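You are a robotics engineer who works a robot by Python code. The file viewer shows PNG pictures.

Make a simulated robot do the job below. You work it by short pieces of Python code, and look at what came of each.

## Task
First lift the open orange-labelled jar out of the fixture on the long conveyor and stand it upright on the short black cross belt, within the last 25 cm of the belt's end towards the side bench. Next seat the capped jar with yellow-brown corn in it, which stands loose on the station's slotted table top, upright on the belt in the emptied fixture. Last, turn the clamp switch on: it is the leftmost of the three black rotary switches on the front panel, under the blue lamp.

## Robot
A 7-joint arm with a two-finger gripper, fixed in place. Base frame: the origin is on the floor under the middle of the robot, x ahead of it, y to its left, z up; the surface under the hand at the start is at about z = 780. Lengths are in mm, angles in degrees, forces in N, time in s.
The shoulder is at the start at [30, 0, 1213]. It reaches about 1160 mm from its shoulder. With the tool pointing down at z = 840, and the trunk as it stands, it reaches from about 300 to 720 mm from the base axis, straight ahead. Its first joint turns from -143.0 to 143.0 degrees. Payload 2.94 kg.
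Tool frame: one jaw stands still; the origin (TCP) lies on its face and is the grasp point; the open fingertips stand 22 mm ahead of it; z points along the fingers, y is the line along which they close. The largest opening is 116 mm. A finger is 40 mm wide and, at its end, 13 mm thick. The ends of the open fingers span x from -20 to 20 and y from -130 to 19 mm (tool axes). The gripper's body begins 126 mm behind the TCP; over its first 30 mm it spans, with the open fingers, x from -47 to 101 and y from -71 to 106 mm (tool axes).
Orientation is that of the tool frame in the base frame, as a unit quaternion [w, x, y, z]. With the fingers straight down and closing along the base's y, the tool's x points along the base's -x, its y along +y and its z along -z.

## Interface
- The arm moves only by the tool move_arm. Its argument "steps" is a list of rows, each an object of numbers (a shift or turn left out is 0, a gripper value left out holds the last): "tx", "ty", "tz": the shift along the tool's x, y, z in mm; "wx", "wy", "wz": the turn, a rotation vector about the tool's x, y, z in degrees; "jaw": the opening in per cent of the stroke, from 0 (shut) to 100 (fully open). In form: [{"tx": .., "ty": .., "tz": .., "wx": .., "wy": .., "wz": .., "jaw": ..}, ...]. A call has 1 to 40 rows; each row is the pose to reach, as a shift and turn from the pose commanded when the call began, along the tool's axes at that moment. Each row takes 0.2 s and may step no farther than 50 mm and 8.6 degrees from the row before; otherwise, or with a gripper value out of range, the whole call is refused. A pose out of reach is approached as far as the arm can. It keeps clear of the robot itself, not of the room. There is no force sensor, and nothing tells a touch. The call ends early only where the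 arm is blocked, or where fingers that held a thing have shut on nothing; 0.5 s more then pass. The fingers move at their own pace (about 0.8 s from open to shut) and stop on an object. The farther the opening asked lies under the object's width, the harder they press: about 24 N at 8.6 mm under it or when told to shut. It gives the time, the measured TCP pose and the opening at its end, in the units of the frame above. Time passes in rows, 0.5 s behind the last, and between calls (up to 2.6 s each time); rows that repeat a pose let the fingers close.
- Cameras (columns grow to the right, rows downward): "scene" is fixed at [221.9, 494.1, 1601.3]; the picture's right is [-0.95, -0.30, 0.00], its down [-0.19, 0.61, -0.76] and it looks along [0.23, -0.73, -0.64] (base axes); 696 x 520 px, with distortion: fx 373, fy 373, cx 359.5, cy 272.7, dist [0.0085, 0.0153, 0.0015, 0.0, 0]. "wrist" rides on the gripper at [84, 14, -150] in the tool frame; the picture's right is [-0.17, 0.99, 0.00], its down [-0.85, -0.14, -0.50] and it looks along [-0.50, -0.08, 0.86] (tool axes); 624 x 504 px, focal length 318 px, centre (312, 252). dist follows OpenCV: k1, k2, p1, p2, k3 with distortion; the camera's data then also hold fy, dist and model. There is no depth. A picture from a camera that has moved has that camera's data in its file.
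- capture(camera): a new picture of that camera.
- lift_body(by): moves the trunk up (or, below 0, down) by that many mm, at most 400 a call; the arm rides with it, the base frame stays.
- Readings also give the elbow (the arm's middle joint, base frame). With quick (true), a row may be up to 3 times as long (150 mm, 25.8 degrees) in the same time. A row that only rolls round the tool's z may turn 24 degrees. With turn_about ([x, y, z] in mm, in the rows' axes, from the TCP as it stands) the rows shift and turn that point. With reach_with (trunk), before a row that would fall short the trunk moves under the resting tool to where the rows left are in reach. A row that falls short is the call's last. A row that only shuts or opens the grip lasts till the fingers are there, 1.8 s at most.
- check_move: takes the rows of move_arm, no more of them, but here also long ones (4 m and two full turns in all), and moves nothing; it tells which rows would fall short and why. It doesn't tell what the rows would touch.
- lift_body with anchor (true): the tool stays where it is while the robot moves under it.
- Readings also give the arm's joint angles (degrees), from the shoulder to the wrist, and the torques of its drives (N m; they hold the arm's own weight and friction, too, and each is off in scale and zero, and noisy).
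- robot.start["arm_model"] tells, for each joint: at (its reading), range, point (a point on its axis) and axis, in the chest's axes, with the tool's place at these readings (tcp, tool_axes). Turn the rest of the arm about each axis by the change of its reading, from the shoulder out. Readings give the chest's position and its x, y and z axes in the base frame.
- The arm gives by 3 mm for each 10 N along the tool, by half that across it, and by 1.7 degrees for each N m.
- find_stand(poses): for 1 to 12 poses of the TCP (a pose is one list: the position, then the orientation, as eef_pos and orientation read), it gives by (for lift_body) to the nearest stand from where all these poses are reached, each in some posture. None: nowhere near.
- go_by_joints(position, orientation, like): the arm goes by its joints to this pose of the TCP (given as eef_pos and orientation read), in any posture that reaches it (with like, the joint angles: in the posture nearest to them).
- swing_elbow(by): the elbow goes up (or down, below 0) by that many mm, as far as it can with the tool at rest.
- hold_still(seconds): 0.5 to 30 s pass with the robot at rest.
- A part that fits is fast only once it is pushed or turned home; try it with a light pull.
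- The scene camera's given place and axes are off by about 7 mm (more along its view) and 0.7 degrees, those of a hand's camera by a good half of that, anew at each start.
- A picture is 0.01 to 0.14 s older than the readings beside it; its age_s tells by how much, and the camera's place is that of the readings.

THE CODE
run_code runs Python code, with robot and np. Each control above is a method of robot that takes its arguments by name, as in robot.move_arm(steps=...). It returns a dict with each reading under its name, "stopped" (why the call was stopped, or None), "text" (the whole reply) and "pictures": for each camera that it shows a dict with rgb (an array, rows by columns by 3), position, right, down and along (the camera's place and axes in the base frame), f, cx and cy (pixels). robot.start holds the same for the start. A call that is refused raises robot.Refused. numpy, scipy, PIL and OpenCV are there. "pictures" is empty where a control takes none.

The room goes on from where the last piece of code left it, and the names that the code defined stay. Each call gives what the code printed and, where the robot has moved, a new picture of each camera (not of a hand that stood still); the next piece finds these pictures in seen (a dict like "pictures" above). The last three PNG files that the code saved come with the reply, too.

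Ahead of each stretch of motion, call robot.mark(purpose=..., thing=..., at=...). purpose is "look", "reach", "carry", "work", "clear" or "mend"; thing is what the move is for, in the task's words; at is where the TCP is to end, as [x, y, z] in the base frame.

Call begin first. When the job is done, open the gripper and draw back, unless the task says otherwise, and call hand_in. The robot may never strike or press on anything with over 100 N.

Request:
begin()

```text
The code runs in /workdir/runs/start0.
clock: 0.0
eef_pos: [555.5, -337.3, 1190.1]
orientation: [-0.001, 0.0, 1.0, 0.0]
width: 116.2
joint angles: [12.5, 17.0, 14.7, 11.5, -18.3, 26.5, -32.8]
joint torques: [0.94, -21.69, -3.99, -3.65, -0.06, -0.05, -0.15]
elbow: [373.2, -222.1, 1583.7]
trunk travel left (down, up): [-391.0, 99.0]
chest position: [2.9, -0.9, 1297.2]
chest axes: [[1.0, 0.0002, -0.0019], [-0.0002, 1.0, 0.0013], [0.0019, -0.0013, 1.0]]
at 0 s; pictures: scene, wrist
```

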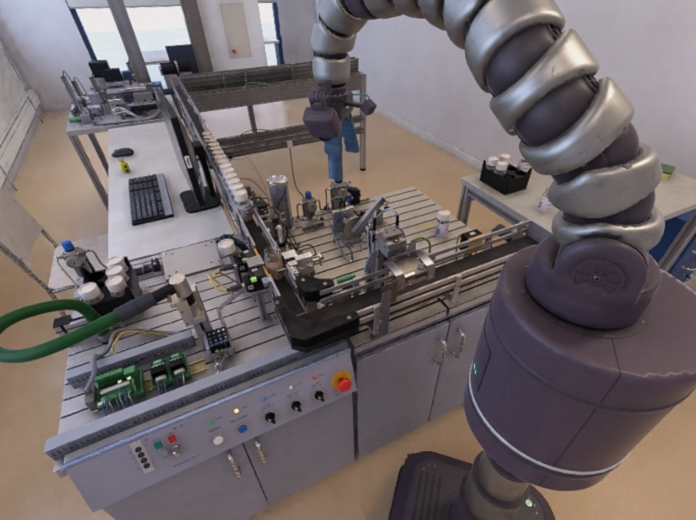

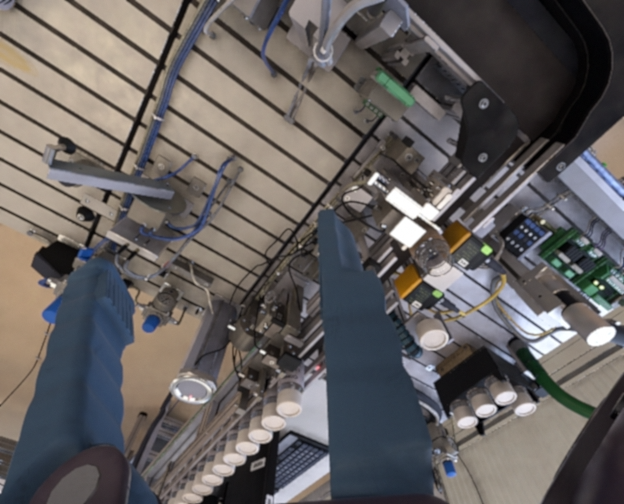

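```python
from PIL import Image
import cv2
S=robot.start
print({k:v for k,v in S.items() if k not in('pictures','text')})
for k,p in S['pictures'].items():
    print(k,{a:b for a,b in p.items() if a!='rgb'})
def crop(p,box,s,name):
    im=Image.fromarray(p['rgb'] if isinstance(p,dict) else p).crop(box); im=im.resize((int(im.width*s),int(im.height*s)),Image.BICUBIC); im.save(name)
P0=S['pictures']
crop(P0['scene'],(0,0,696,520),2.2,'a.png')
crop(P0['scene'],(190,160,390,360),6,'b.png')
crop(P0['wrist'],(0,0,624,504),2.2,'c.png')
```

```text
{'stopped': None, 'clock': 0.0, 'eef_pos': [555.5, -337.3, 1190.1], 'orientation': [-0.001, 0.0, 1.0, 0.0], 'width': 116.2, 'joint angles': [12.5, 17.0, 14.7, 11.5, -18.3, 26.5, -32.8], 'joint torques': [0.94, -21.69, -3.99, -3.65, -0.06, -0.05, -0.15], 'elbow': [373.2, -222.1, 1583.7], 'trunk travel left (down, up)': [-391.0, 99.0], 'chest position': [2.9, -0.9, 1297.2], 'chest axes': [[1.0, 0.0002, -0.0019], [-0.0002, 1.0, 0.0013], [0.0019, -0.0013, 1.0]], 'arm_model': {'at': [12.47, 17.02, 14.73, 11.51, -18.32, 26.52, -32.79], 'range': [[-141.0, 141.0], [-24.0, 37.0], [-36.0, 36.0], [-17.0, 37.0], [-164.0, 164.0], [-39.0, 39.0], [-172.0, 172.0]], 'point': [[27.7, 1.6, -84.0], [84.0, -10.7, 122.9], [182.0, -50.1, 207.4], [371.2, -219.8, 285.5], [427.6, -256.1, 273.4], [549.7, -334.7, 160.8], [549.8, -334.8, 100.8]], 'axis': [[0.0019, -0.0013, -1.0], [0.6478, 2.9292, -0.0026], [1.2302, -0.2734, -1.553], [2.2441, 3.0715, 1.2369], [0.8273, -0.5328, -0.1779], [1.6244, 2.5222, -0.0002], [0.0027, -0.0018, -1.0]], 'slides': [False, False, False, False, False, False, False], 'tcp': [550.4, -335.2, -102.2], 'tool_axes': [[-1.0, -0.0001, -0.0027], [-0.0001, 1.0, -0.0018], [0.0027, -0.0018, -1.0]]}}
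scene {'position': array([ 221.9,  494.1, 1601.3]), 'right': array([-0.9532, -0.3024,  0.    ]), 'down': array([-0.1948,  0.6141, -0.7648]), 'along': array([ 0.2313, -0.729 , -0.6442]), 'f': 373.0, 'cx': 359.5, 'cy': 272.7, 'fy': 373.0, 'dist': array([0.0085, 0.0153, 0.0015, 0.    , 0.    ]), 'model': 'radial', 'age_s': 0.101}
wrist {'position': array([ 470.8, -322.6, 1341.3]), 'right': array([0.1655, 0.9862, 0.0015]), 'down': array([ 0.8534, -0.1441,  0.5009]), 'along': array([ 0.4943, -0.0816, -0.8655]), 'f': 318.4, 'cx': 312.0, 'cy': 252.0, 'age_s': 0.096}
at 0 s; pictures: a.png, b.png, c.png
```

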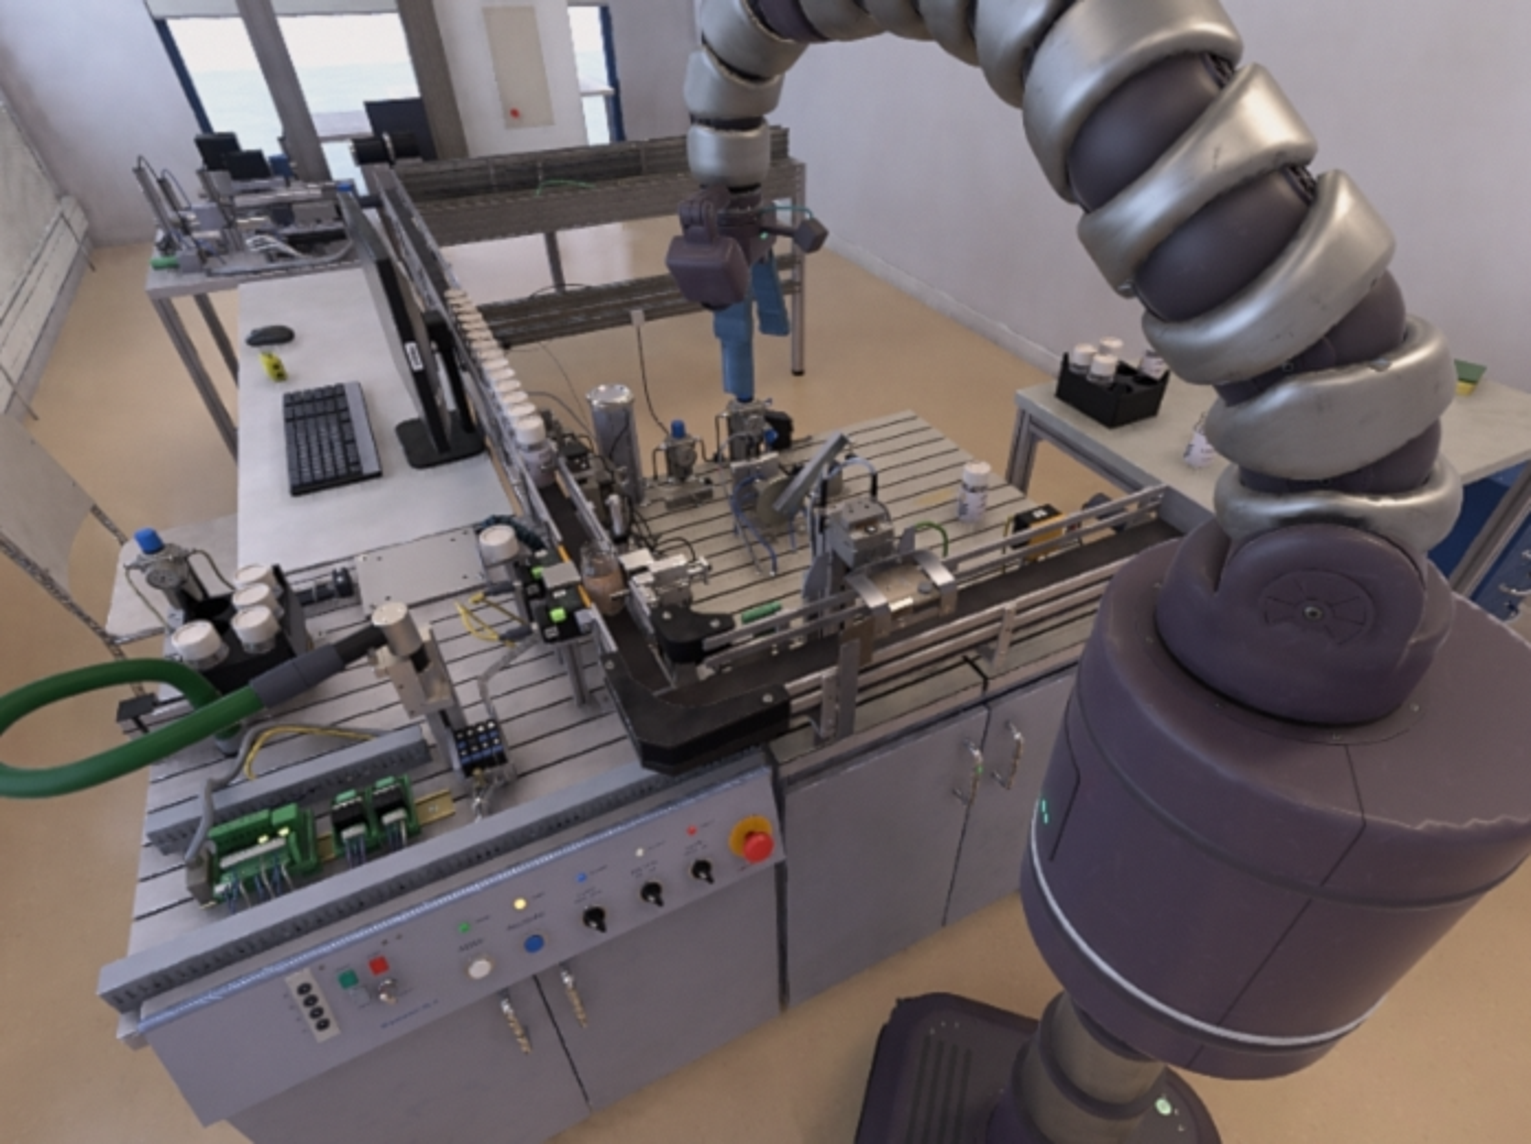

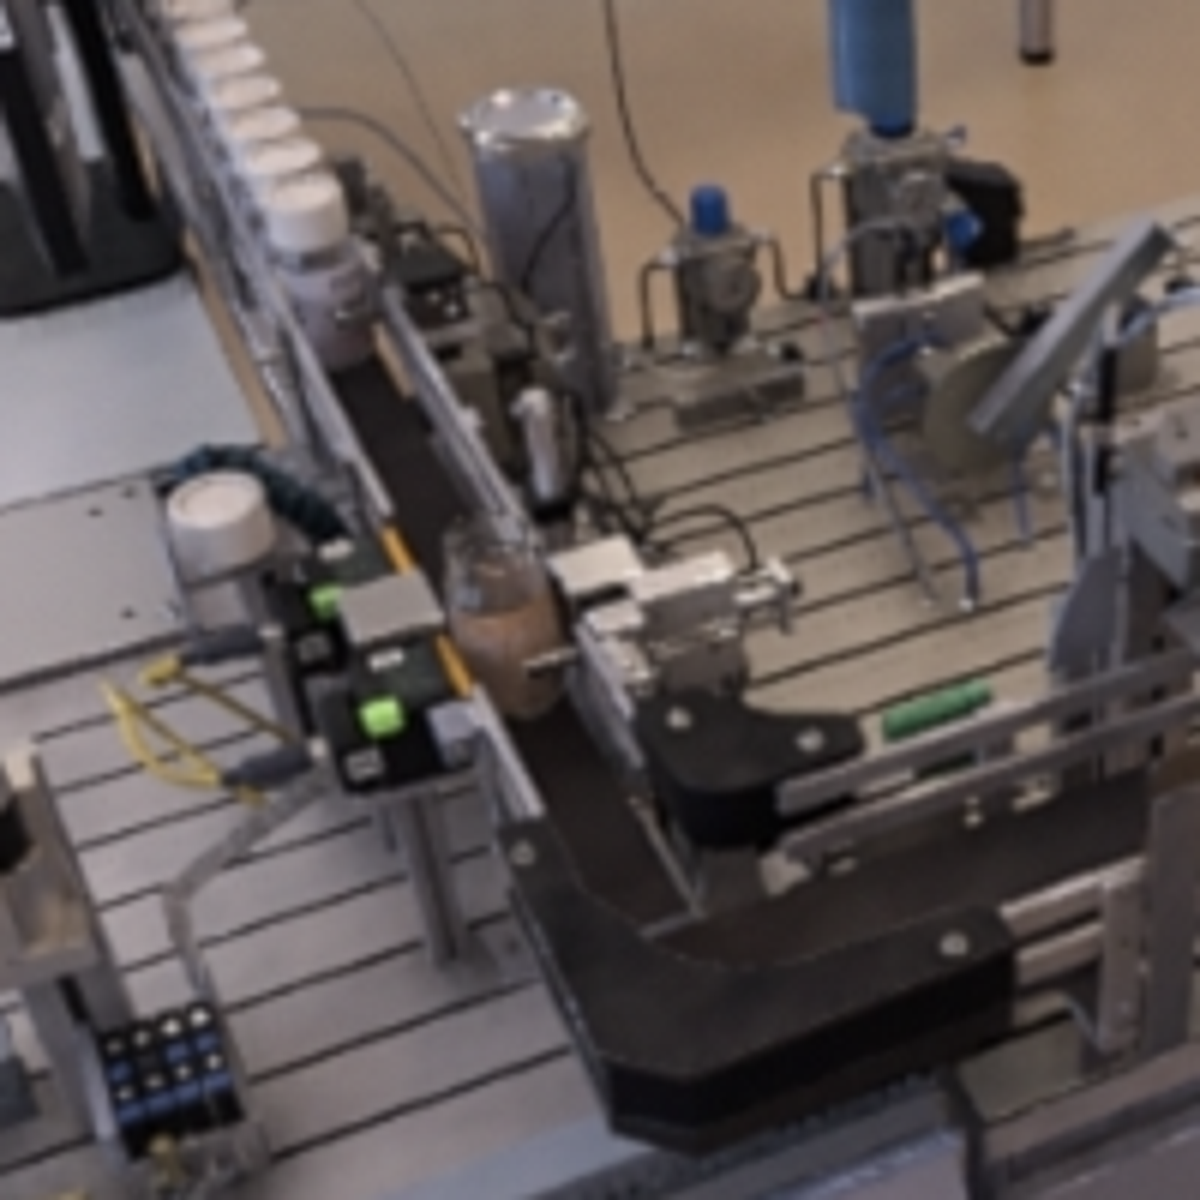

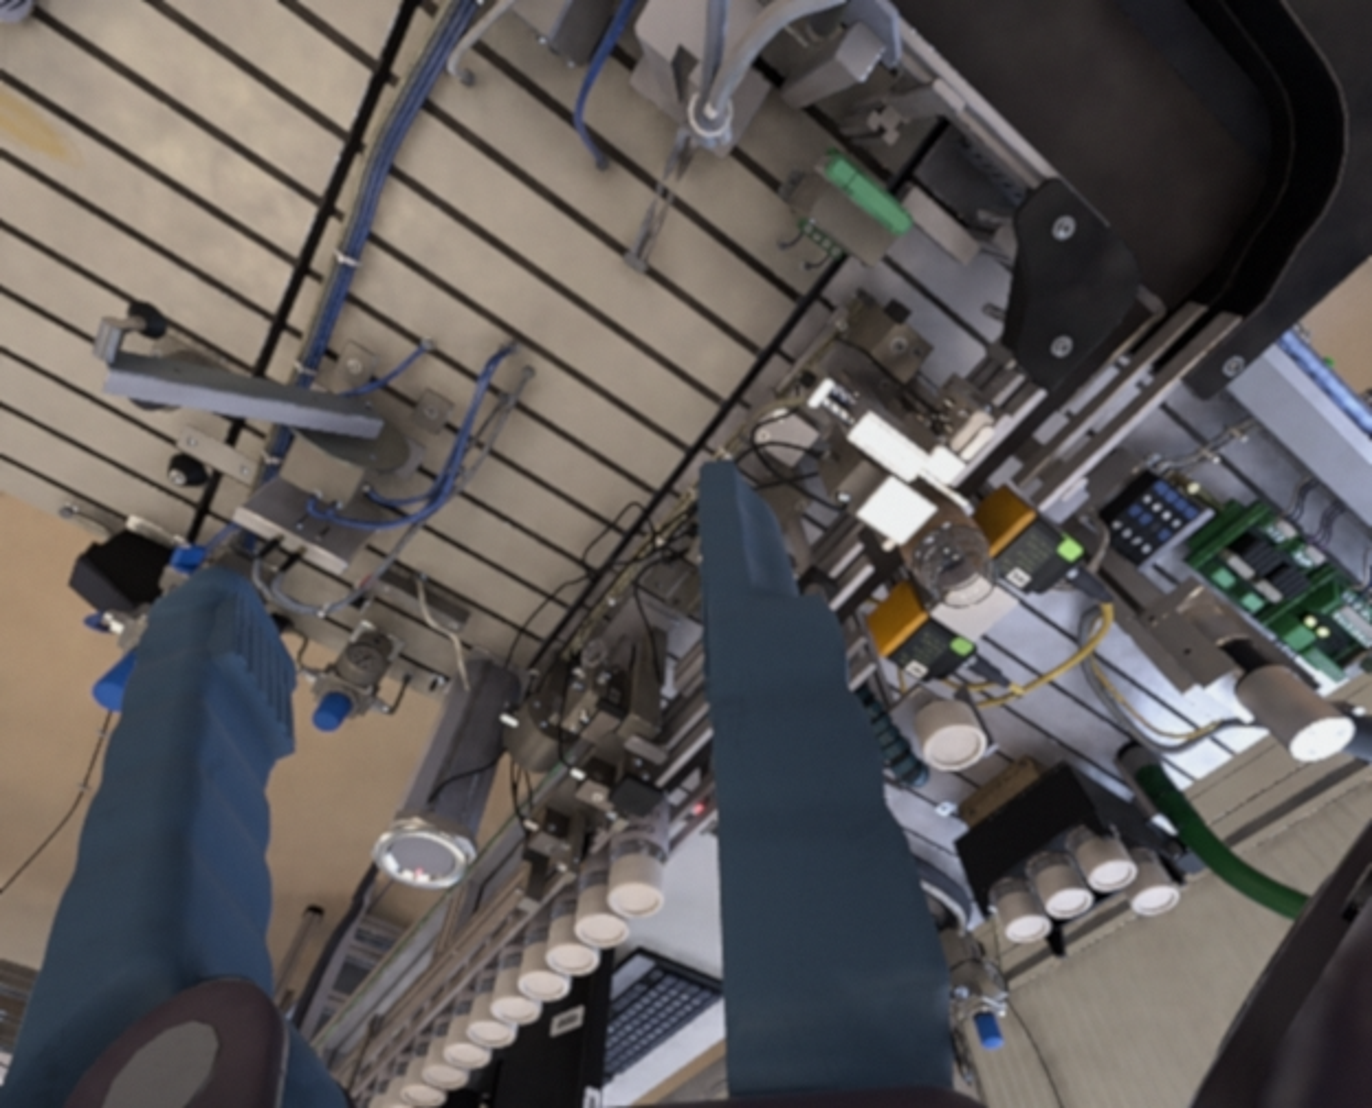

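```python
from scipy.spatial.transform import Rotation as Rot
def ray(p,u,v):
    if 'dist' in p:
        K=np.array([[p['f'],0,p['cx']],[0,p.get('fy',p['f']),p['cy']],[0,0,1.]])
        x,y=cv2.undistortPoints(np.array([[[u,v]]],float),K,np.array(p['dist'],float))[0,0]
    else: x,y=(u-p['cx'])/p['f'],(v-p['cy'])/p['f']
    d=x*np.array(p['right'])+y*np.array(p['down'])+np.array(p['along'])
    return np.array(p['position'],float),d/np.linalg.norm(d)
def onz(p,u,v,z):
    o,d=ray(p,u,v); return o+d*(z-o[2])/d[2]
def proj(p,X):
    X=np.atleast_2d(np.array(X,float))-p['position']
    c=np.stack([X@p['right'],X@p['down'],X@p['along']],1)
    if 'dist' in p:
        K=np.array([[p['f'],0,p['cx']],[0,p.get('fy',p['f']),p['cy']],[0,0,1.]])
        return cv2.projectPoints(c,np.zeros(3),np.zeros(3),K,np.array(p['dist'],float))[0][:,0].squeeze()
    return (c[:,:2]/c[:,2:]*p['f']+[p['cx'],p['cy']]).squeeze()
def tri(*obs):
    A=np.zeros((3,3));b=np.zeros(3);R=[]
    for p,u,v in obs:
        o,d=ray(p,u,v);M=np.eye(3)-np.outer(d,d);A+=M;b+=M@o;R.append((o,M))
    X=np.linalg.solve(A,b)
    return X.round(1),[round(float(np.linalg.norm(M@(X-o))),1) for o,M in R]
np.set_printoptions(suppress=True,precision=2)
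crop(P0['scene'],(400,170,560,290),8,'a.png')
crop(P0['scene'],(205,225,325,315),11,'b.png')
crop(P0['wrist'],(360,170,520,370),6,'c.png')
```

```text
at 0 s; pictures: a.png, b.png, c.png
```

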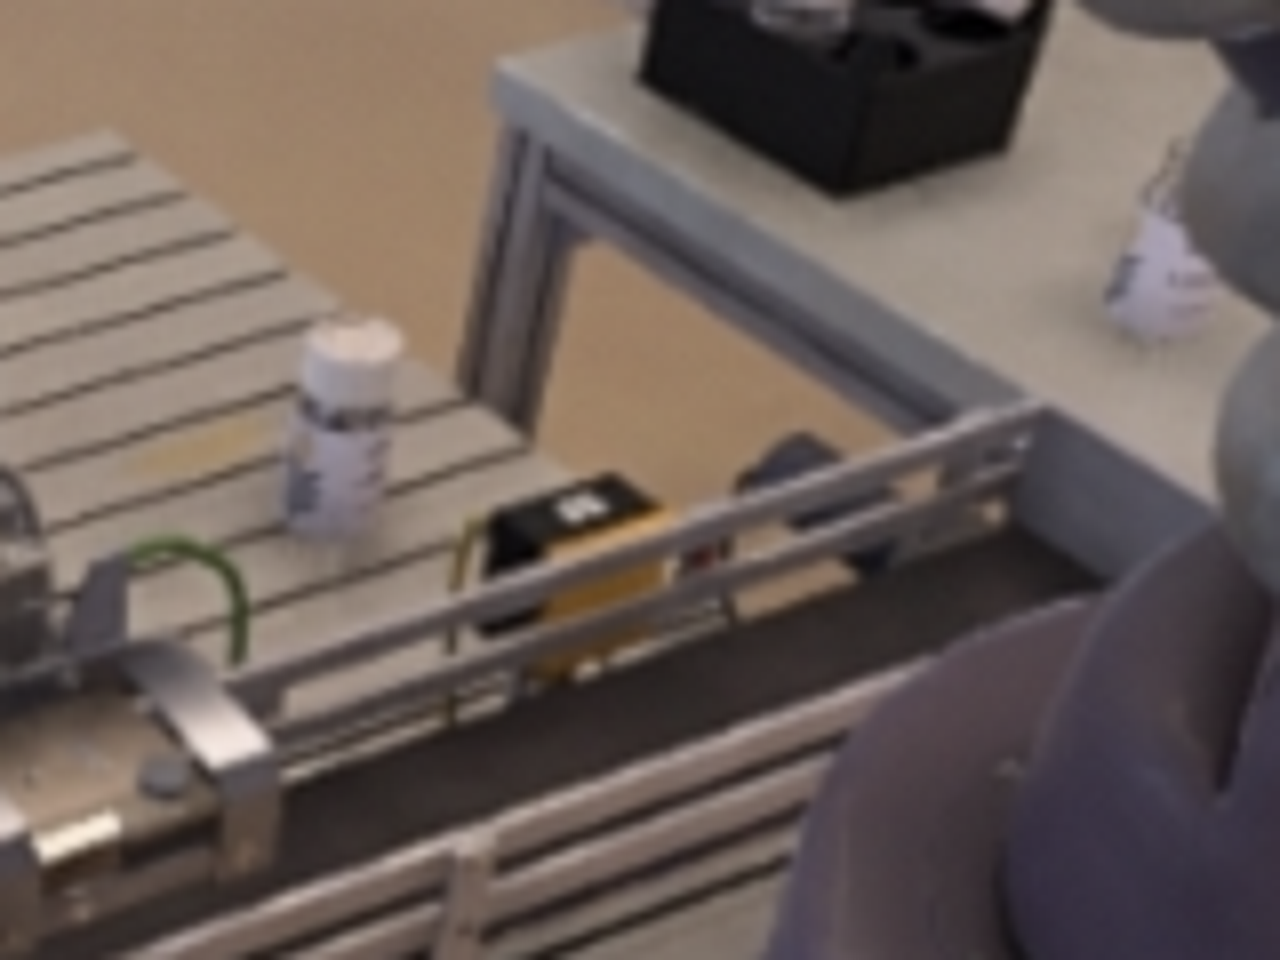

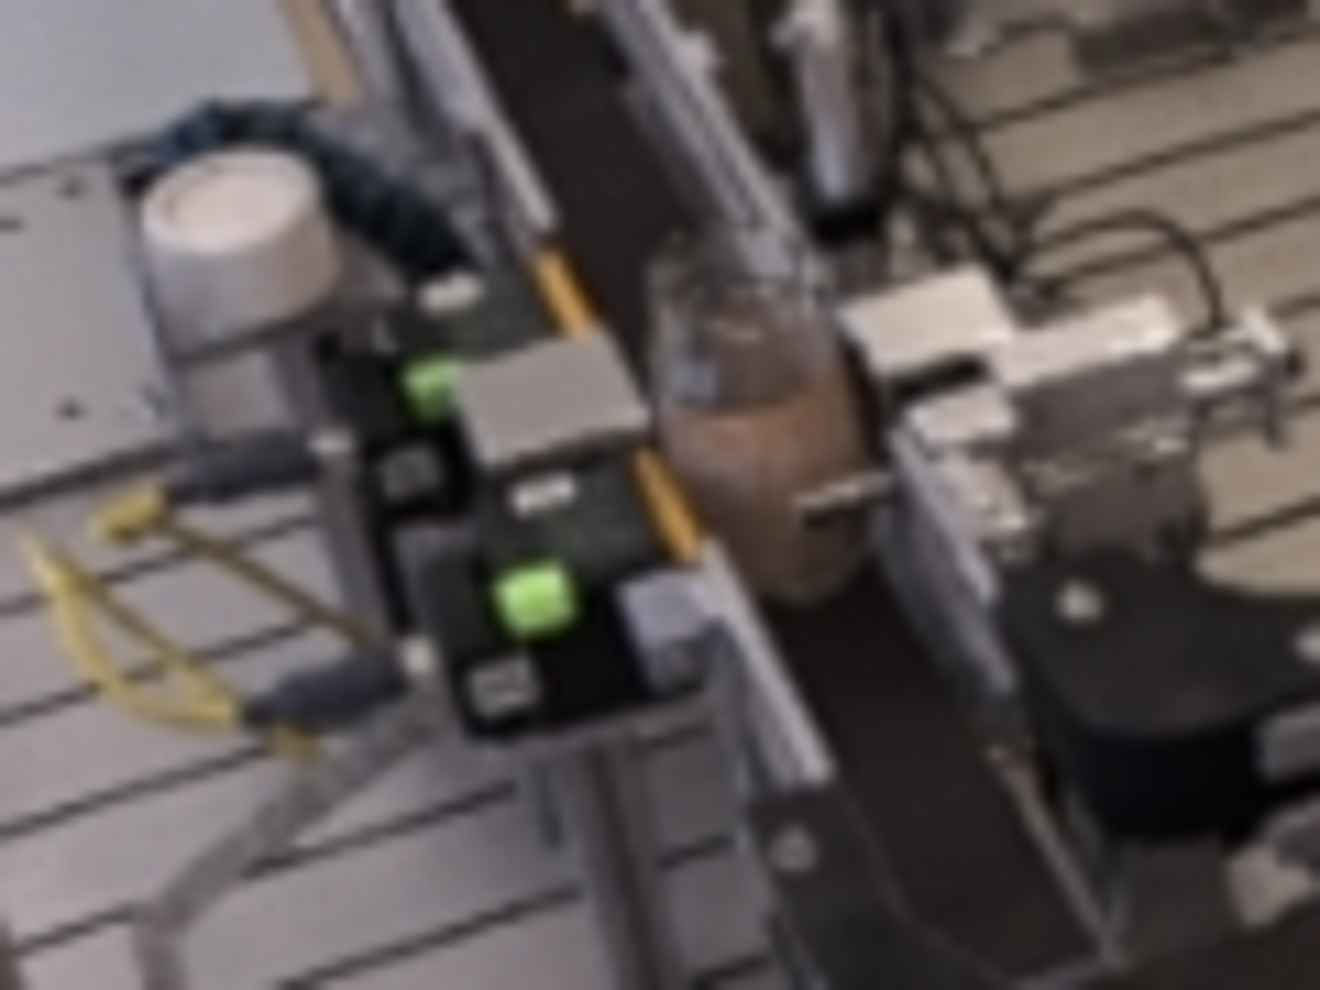

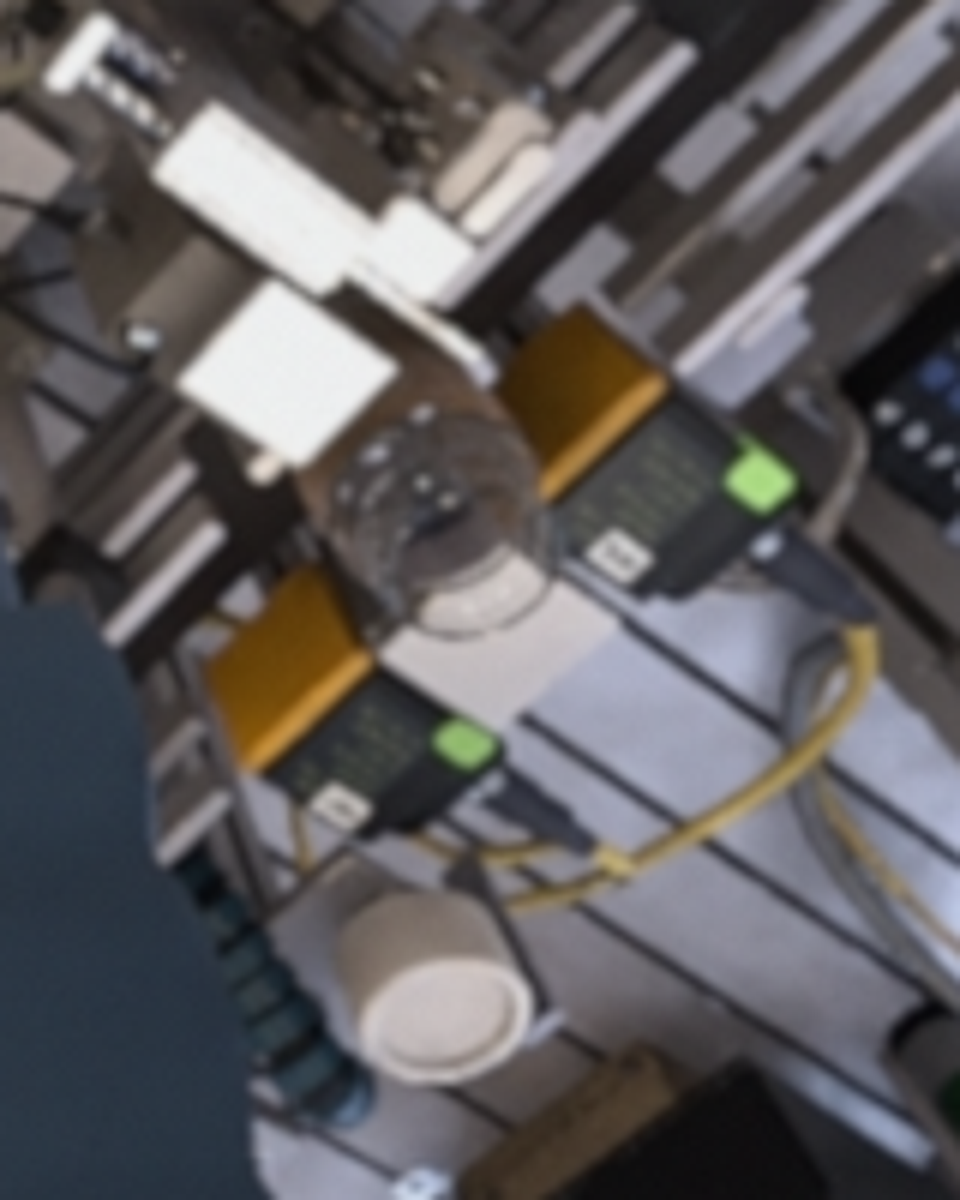

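```python
sc,wr=P0['scene'],P0['wrist']
def sb(x,y): return (sc,205+x/11,225+y/11)
def wc(x,y): return (wr,360+x/6,170+y/6)
def sa(x,y): return (sc,x/2.2,y/2.2)
def wa(x,y): return (wr,x/2.2,y/2.2)
def s6(x,y): return (sc,190+x/6,160+y/6)
F={'led1':(sb(535,598),wc(760,482)),'led2':(sb(435,385),wc(465,745)),'cap':(sb(232,200),wc(445,1018)),
'wp1':(sb(840,315),wc(298,465)),'wp2':(sb(972,265),wc(180,380)),'wp3':(sb(1015,335),wc(275,282)),'wp4':(sb(885,380),wc(397,368)),
'gp1':(sb(445,378),wc(497,728)),'gp2':(sb(605,335),wc(378,655)),'gp4':(sb(487,470),wc(620,620)),
'screw1':(sb(1078,600),wa(1061,346)),'screw2':(sb(795,848),wa(1233,367)),'screw3':(s6(810,740),wa(1063,227)),
'jar mouth':(sb(728,280),wc(468,572)),'tube':(s6(525,115),wa(423,856)),'blue':(s6(708,192),wa(328,715)),'cap1':(s6(305,195),wa(636,900)),
'cyl':(sa(391,613),wa(1322,738)),'green':(s6(935,708),wa(868,192)),'foot':(s6(968,603),wa(510,348))}
for k,v in F.items(): print(k,tri(*v))
crop(sc,(190,355,365,465),8,'a.png')
crop(sc,(320,190,460,350),8,'b.png')
crop(wr,(0,0,120,100),8,'c.png')
```

```text
led1 (array([ 715.4, -124.1,  962.2]), [7.6, 7.6])
led2 (array([ 779.4, -188.2,  963.8]), [7.1, 7.1])
cap (array([ 836.5, -202.6,  998.4]), [5.6, 5.6])
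wp1 (array([ 686.3, -230.5,  975.6]), [6.9, 6.9])
wp2 (array([ 660.5, -255.4,  978.6]), [6.1, 6.1])
wp3 (array([ 640.8, -235. ,  976.2]), [7.5, 7.5])
wp4 (array([ 664.7, -209.9,  975.6]), [8.0, 8.0])
gp1 (array([ 771. , -183.1,  970.9]), [6.0, 6.0])
gp2 (array([ 743.3, -211.5,  970.8]), [7.2, 7.2])
gp4 (array([ 744.3, -155.8,  969.4]), [6.7, 6.7])
screw1 (array([ 583.5, -147.6,  974.1]), [6.2, 6.2])
screw2 (array([610.1, -56.5, 971.7]), [6.5, 6.5])
screw3 (array([ 525.7, -151.6,  972.6]), [7.0, 7.0])
jar mouth (array([ 699.4, -203.6, 1003.9]), [7.8, 7.8])
tube (array([ 869.1, -580.5, 1010.5]), [5.3, 5.3])
blue (array([ 794.7, -657.9,  931.7]), [4.7, 4.7])
cap1 (array([ 924.3, -435. , 1023.8]), [5.8, 5.8])
cyl (array([ 825.2,   -2.9, 1035.7]), [4.9, 4.9])
green (array([ 499.2, -233.2,  928.9]), [6.8, 6.8])
foot (array([ 571.5, -481.7,  786.9]), [9.4, 9.4])
at 0 s; pictures: a.png, b.png, c.png
```

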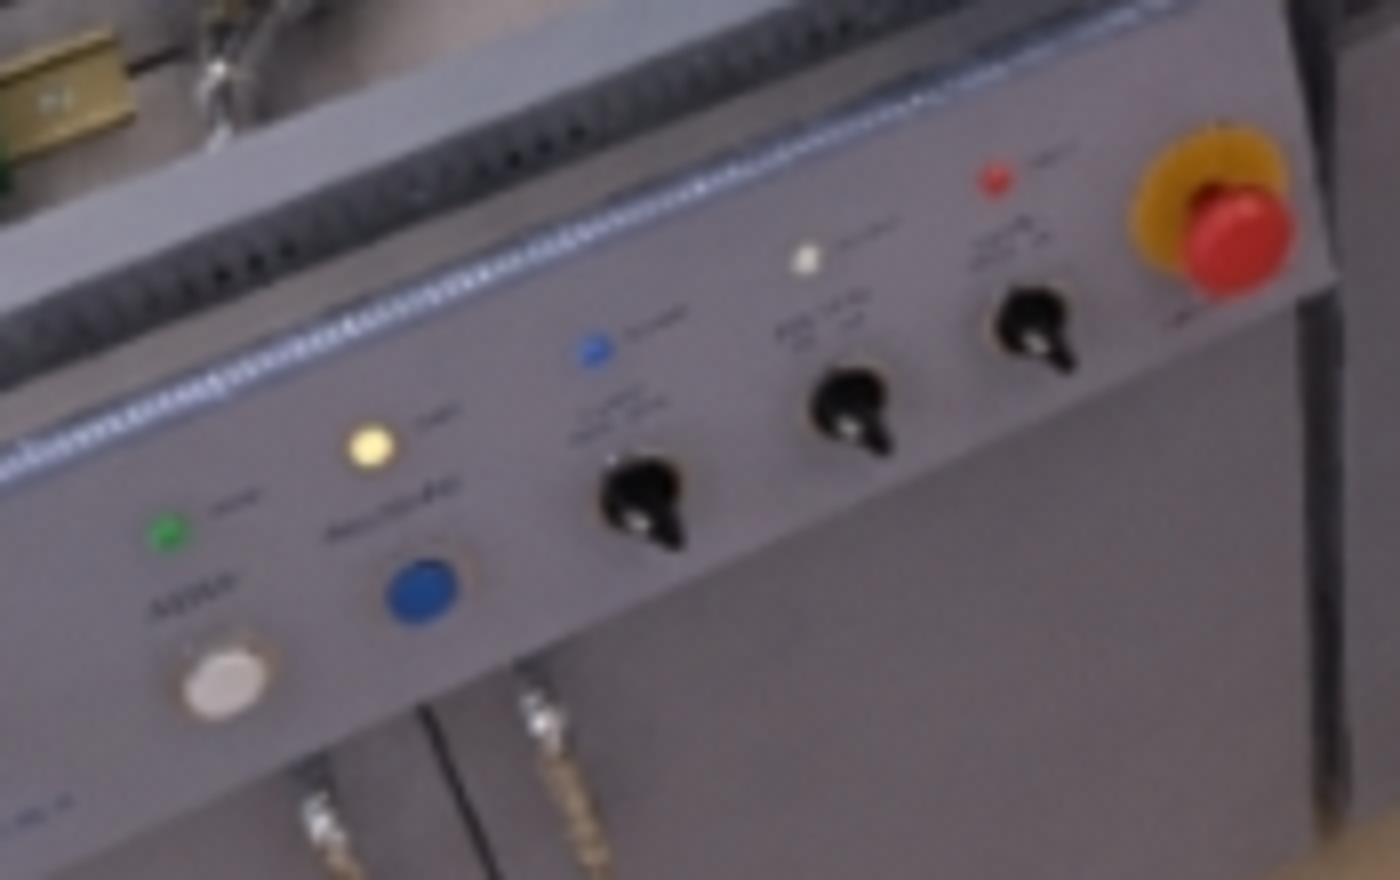

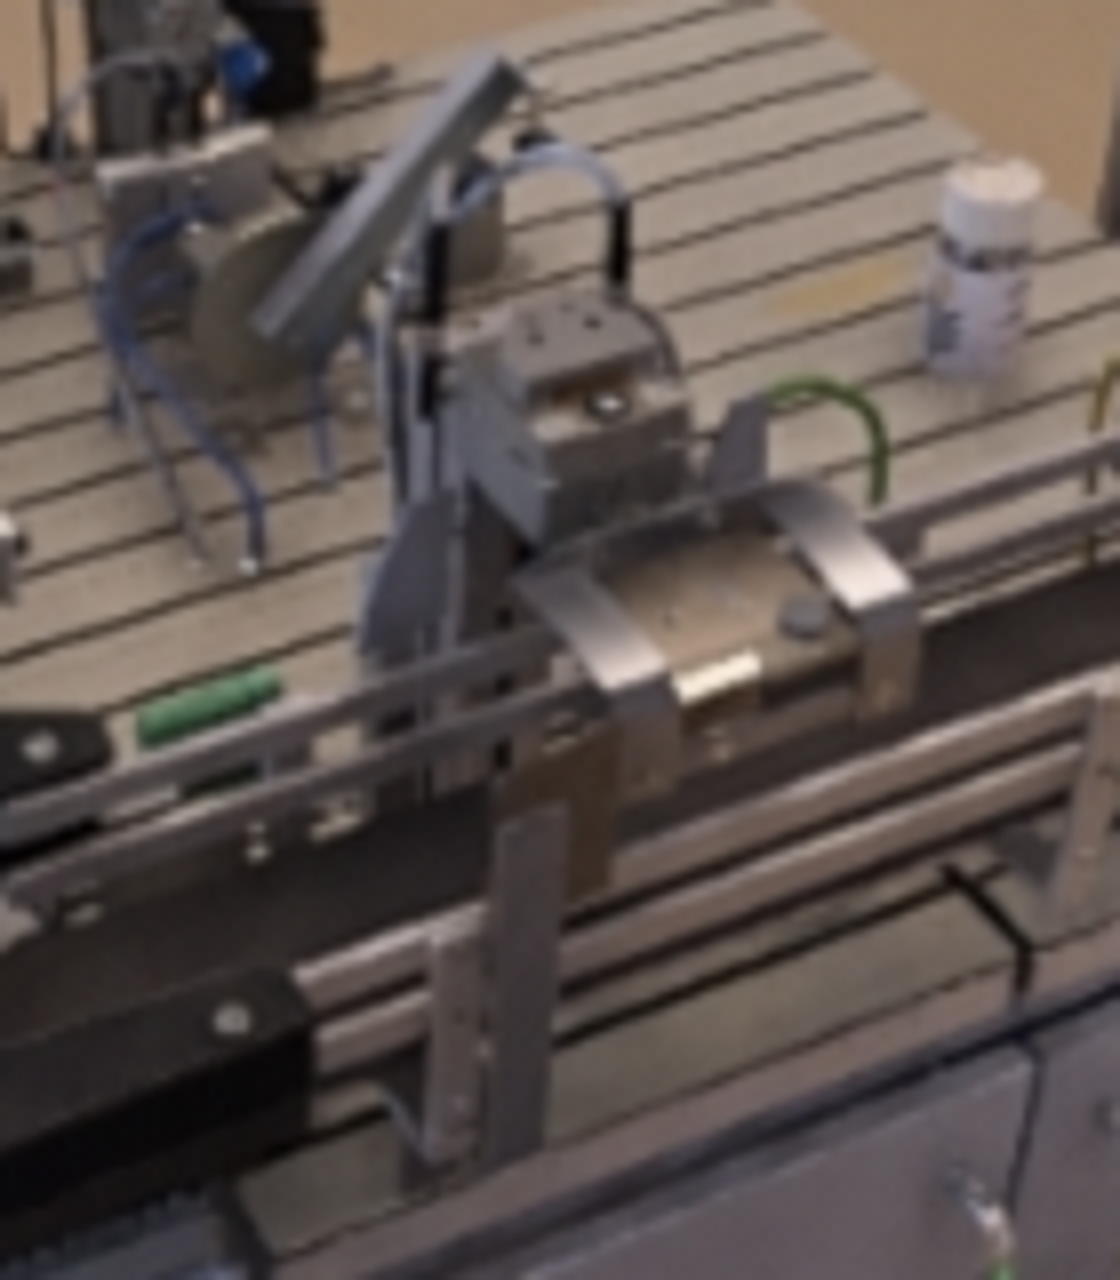

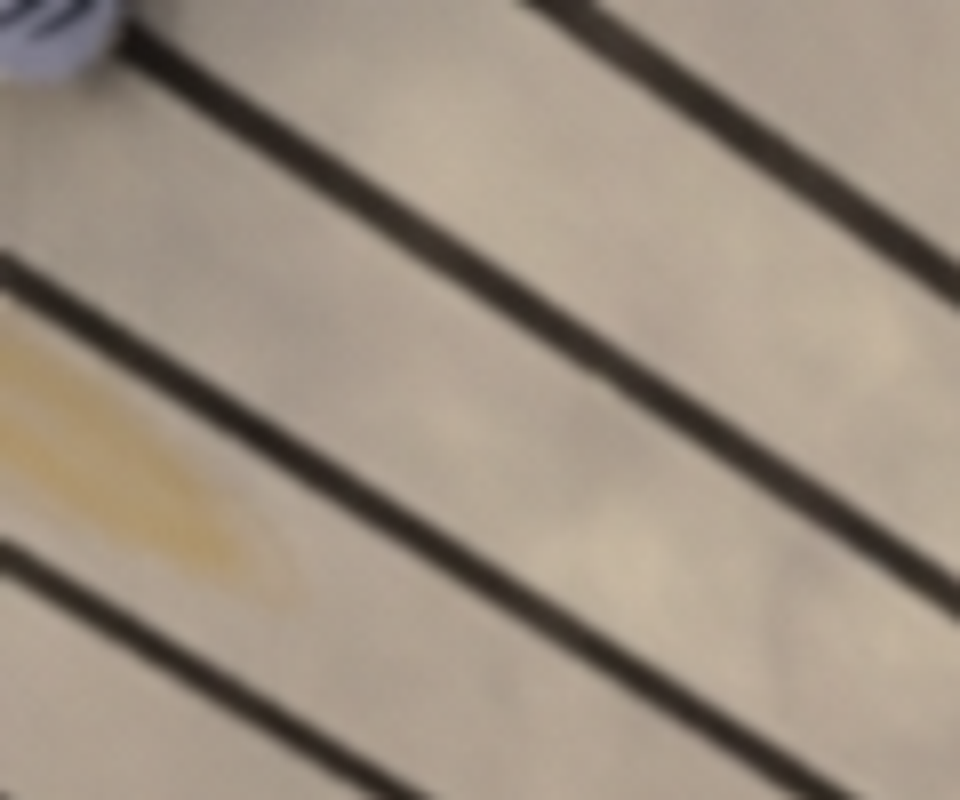

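```python
def q2R(q): return Rot.from_quat([q[1],q[2],q[3],q[0]]).as_matrix()
def R2q(R):
    q=Rot.from_matrix(R).as_quat(); return [float(q[3]),float(q[0]),float(q[1]),float(q[2])]
R0=q2R(S['orientation']);p0=np.array(S['eef_pos'])
def tool_plane(p,pos,R,u,v,x=0):
    o,d=ray(p,u,v);o=R.T@(o-pos);d=R.T@d
    return o+d*(x-o[0])/d[0]
for n,(u,v) in {'fixtip in':(701,465),'fixtip out':(732,463),'mov tip':(235,570),'mov in':(293,660),'mov in2':(293,750),'fix step':(815,598)}.items():
    print(n,[tool_plane(wr,p0,R0,u/2.2,v/2.2,x) for x in(-10,0,10,20)])
b=onz(sc,400+330/8,170+530/8,780);print('corn jar base',b)
for z in (880,890,900,910): print(z,onz(sc,400+353/8,170+338/8,z))
print('open jar base',[onz(*sb(795,560),z) for z in(890,900,910)])
for z in(900,): 
    print('belt',onz(sc,400+1010/8,170+530/8,z),onz(sc,400+1110/8,170+590/8,z),onz(sc,400+300/8,170+795/8,z))
for z in (960,970):print('rail',onz(sc,400+1035/8,170+400/8,z),onz(sc,400+240/8,170+680/8,z),onz(sc,400+900/8,170+660/8,z),onz(sc,400+130/8,170+955/8,z))
crop(sc,(290,70,390,200),8,'a.png')
```

```text
fixtip in [array([-10.  ,   4.33,  74.78]), array([ 0.  ,  5.42, 51.01]), array([10.  ,  6.51, 27.24]), array([20.  ,  7.6 ,  3.47])]
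fixtip out [array([-10.  ,  15.04,  72.31]), array([ 0. , 15. , 48.8]), array([10.  , 14.97, 25.29]), array([20.  , 14.93,  1.78])]
mov tip [array([ -10.  , -152.88,   47.76]), array([   0.  , -135.24,   26.84]), array([  10.  , -117.6 ,    5.91]), array([ 20.  , -99.96, -15.01])]
mov in [array([ -10.  , -102.75,   -9.89]), array([  0.  , -90.39, -24.74]), array([ 10.  , -78.02, -39.6 ]), array([ 20.  , -65.66, -54.46])]
mov in2 [array([-10.  , -85.43, -43.57]), array([  0.  , -74.89, -54.88]), array([ 10.  , -64.35, -66.19]), array([ 20.  , -53.81, -77.5 ])]
fix step [array([-10.  ,  29.53, -14.48]), array([  0.  ,  27.97, -28.85]), array([ 10.  ,  26.41, -43.23]), array([ 20.  ,  24.85, -57.6 ])]
corn jar base [ 281.74 -739.56  780.  ]
880 [ 286.63 -749.89  880.  ]
890 [ 285.73 -732.64  890.  ]
900 [ 284.84 -715.4   900.  ]
910 [ 283.94 -698.15  910.  ]
open jar base [array([ 702.5 , -224.21,  890.  ]), array([ 695.75, -214.11,  900.  ]), array([ 688.99, -204.01,  910.  ])]
belt [   6.53 -643.94  900.  ] [ -30.48 -611.35  900.  ] [ 259.09 -383.69  900.  ]
rail [  13.41 -646.06  960.  ] [ 285.65 -366.05  960.  ] [  63.95 -448.9   960.  ] [ 295.29 -212.64  960.  ]
rail [  16.66 -628.28  970.  ] [ 284.66 -352.64  970.  ] [  66.41 -434.2   970.  ] [ 294.15 -201.62  970.  ]
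at 0 s; pictures: a.png
```

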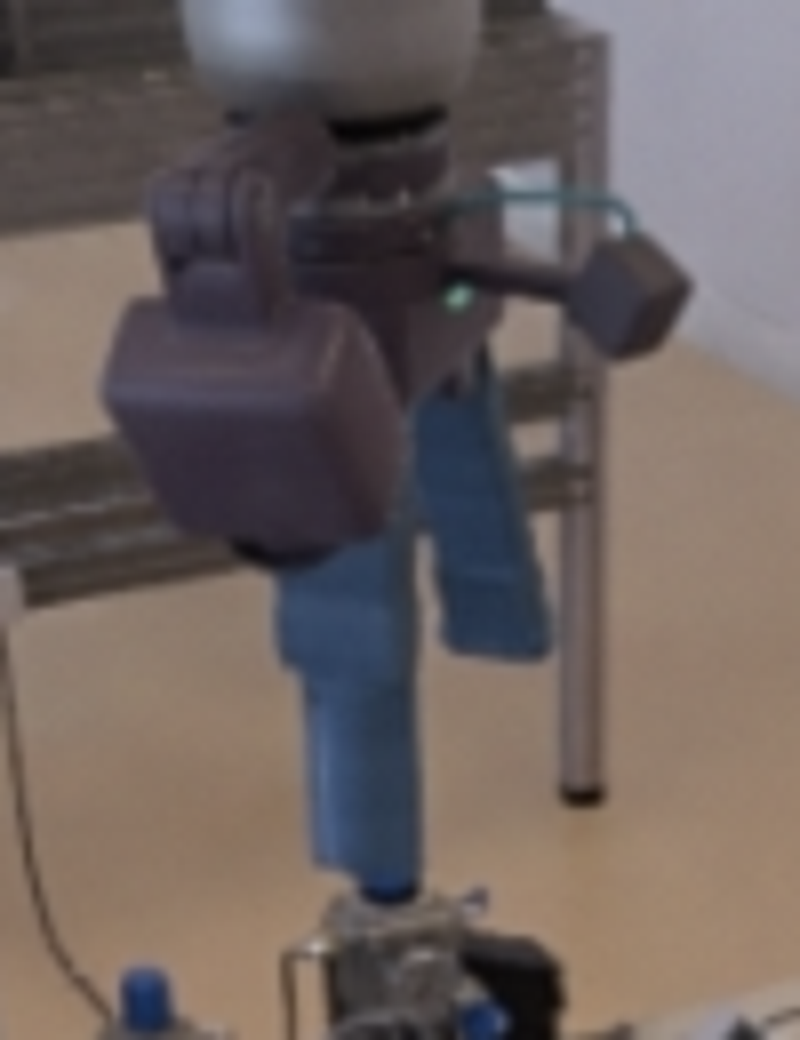

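```python
from scipy.spatial.transform import Slerp
from scipy.interpolate import CubicSpline,PchipInterpolator
RD=np.diag([-1.,1,-1])
def Ryaw(a): return Rot.from_euler('z',a,degrees=True).as_matrix()@RD
cmd={'p':p0.copy(),'R':RD.copy(),'jaw':100.}
def make_rows(wps,v=30.,w=6.5,blend=40.,ease=True,nmin=2):
    # wps: list of (pos,R or None,jaw or None); smooth path from the commanded pose
    ps=[cmd['p']];Rs=[cmd['R']];js=[cmd['jaw']]
    for p,R,j in wps:
        ps.append(np.array(p,float));Rs.append(Rs[-1] if R is None else R);js.append(js[-1] if j is None else j)
    ps=np.array(ps);rr=Rot.from_matrix(np.array(Rs))
    c=[max(np.linalg.norm(ps[i+1]-ps[i])/v,np.degrees((rr[i].inv()*rr[i+1]).magnitude())/w,1e-3) for i in range(len(ps)-1)]
    s=np.r_[0,np.cumsum(c)];T=s[-1]
    n=max(nmin,int(np.ceil(T+(1.5 if ease else 0))))
    if ease and n>2:
        sp=np.ones(n);sp[0]=sp[-1]=0.45
        if n>5: sp[1]=sp[-2]=0.8
        t=np.cumsum(sp)/sp.sum()*T
    else: t=np.arange(1,n+1)/n*T
    t=np.clip(t,0,T);sl=Slerp(s,rr)
    lin=lambda x:np.array([np.interp(x,s,ps[:,k]) for k in range(3)])
    out=[]
    for x in t:
        h=min(blend/v,x,T-x)
        P=lin(np.linspace(x-h,x+h,21)).mean(1)
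        out.append((P,sl(x).as_matrix(),float(np.interp(x,s,js))))
    return out
def to_rows(poses):
    rows=[]
    for P,R,j in poses:
        d=cmd['R'].T@(P-cmd['p']);r=Rot.from_matrix(cmd['R'].T@R).as_rotvec(degrees=True)
        rows.append(dict(tx=float(d[0]),ty=float(d[1]),tz=float(d[2]),wx=float(r[0]),wy=float(r[1]),wz=float(r[2]),jaw=float(j)))
    return rows
views=[dict(pic=wr,sc=sc,p=p0,R=R0)]
def show(r): print({k:r[k] for k in('stopped','clock','eef_pos','orientation','width','joint angles','joint torques','elbow','trunk travel left (down, up)') if k in r})
def run(poses,**kw):
    r=robot.move_arm(steps=to_rows(poses),**kw)
    cmd['p'],cmd['R'],cmd['jaw']=poses[-1]
    show(r)
    print('err',np.array(r['eef_pos'])-cmd['p'],Rot.from_matrix(q2R(r['orientation'])@cmd['R'].T).as_rotvec(degrees=True))
    if r['stopped']: print(r['text'])
    if r['pictures']: views.append(dict(pic=r['pictures'].get('wrist'),sc=r['pictures'].get('scene'),p=np.array(r['eef_pos']),R=q2R(r['orientation'])))
    return r
def chk(poses): print(len(poses),robot.check_move(steps=to_rows(poses))['text'])
chk([(np.array(p,float),Ryaw(a),70) for p,a in [((681,-184,1075),45),((681,-184,985),45),((681,-184,1130),45),((400,-400,1180),0),((110,-470,1130),-45),((110,-470,985),-45),((110,-470,1080),-45),((300,-720,1000),-45),((300,-720,880),-45),((300,-720,1150),-45),((681,-184,1150),45)]])
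for pp,a in(((681,-184,985),45),((110,-470,985),-45),((300,-720,880),-45),((300,-720,880),0)):
    print(robot.find_stand(poses=[list(pp)+R2q(Ryaw(a))])['text'])
```

```text
11 would fall short: row 8, 9, 10, 11 (row 8: the arm can't take that pose from this posture; short by 36.0 mm and 0.0 degrees; another posture of the arm reaches the last pose; with reach_with the robot looks for a place from which the rows are in reach)
by: 0.0
by: 0.0
by: None
by: None
at 0 s; pictures: scene, wrist
```

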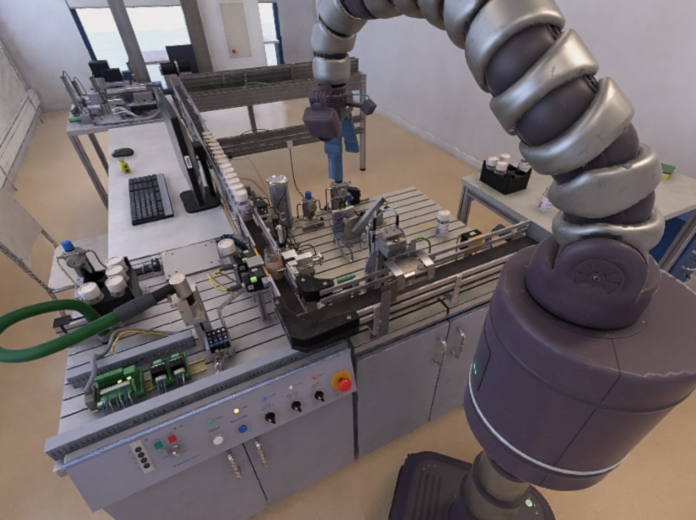

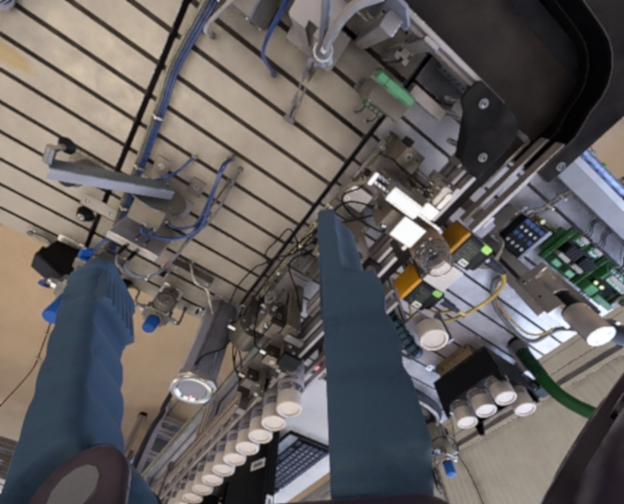

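```python
robot.mark(purpose="reach",thing="open orange-labelled jar",at=[680,-183,1075])
ps=make_rows([((680,-183,1075),Ryaw(45),68)],v=32,w=7)
r=run(ps)
V=views[-1]
crop(V['pic'],(0,0,624,504),2.2,'a.png')
```

```text
{'stopped': None, 'clock': 3.1, 'eef_pos': [677.8, -184.1, 1076.8], 'orientation': [0.001, -0.381, 0.925, 0.002], 'width': 77.9, 'joint angles': [5.3, 23.0, 7.7, 9.3, -5.6, 24.4, -63.0], 'joint torques': [1.09, -25.51, -1.27, -2.98, 0.02, -0.19, -0.18], 'elbow': [481.5, -123.5, 1486.3], 'trunk travel left (down, up)': [-391.0, 99.0]}
err [-2.2 -1.1  1.8] [ 0.26 -0.02 -0.23]
at 3 s; pictures: scene, wrist, a.png
```

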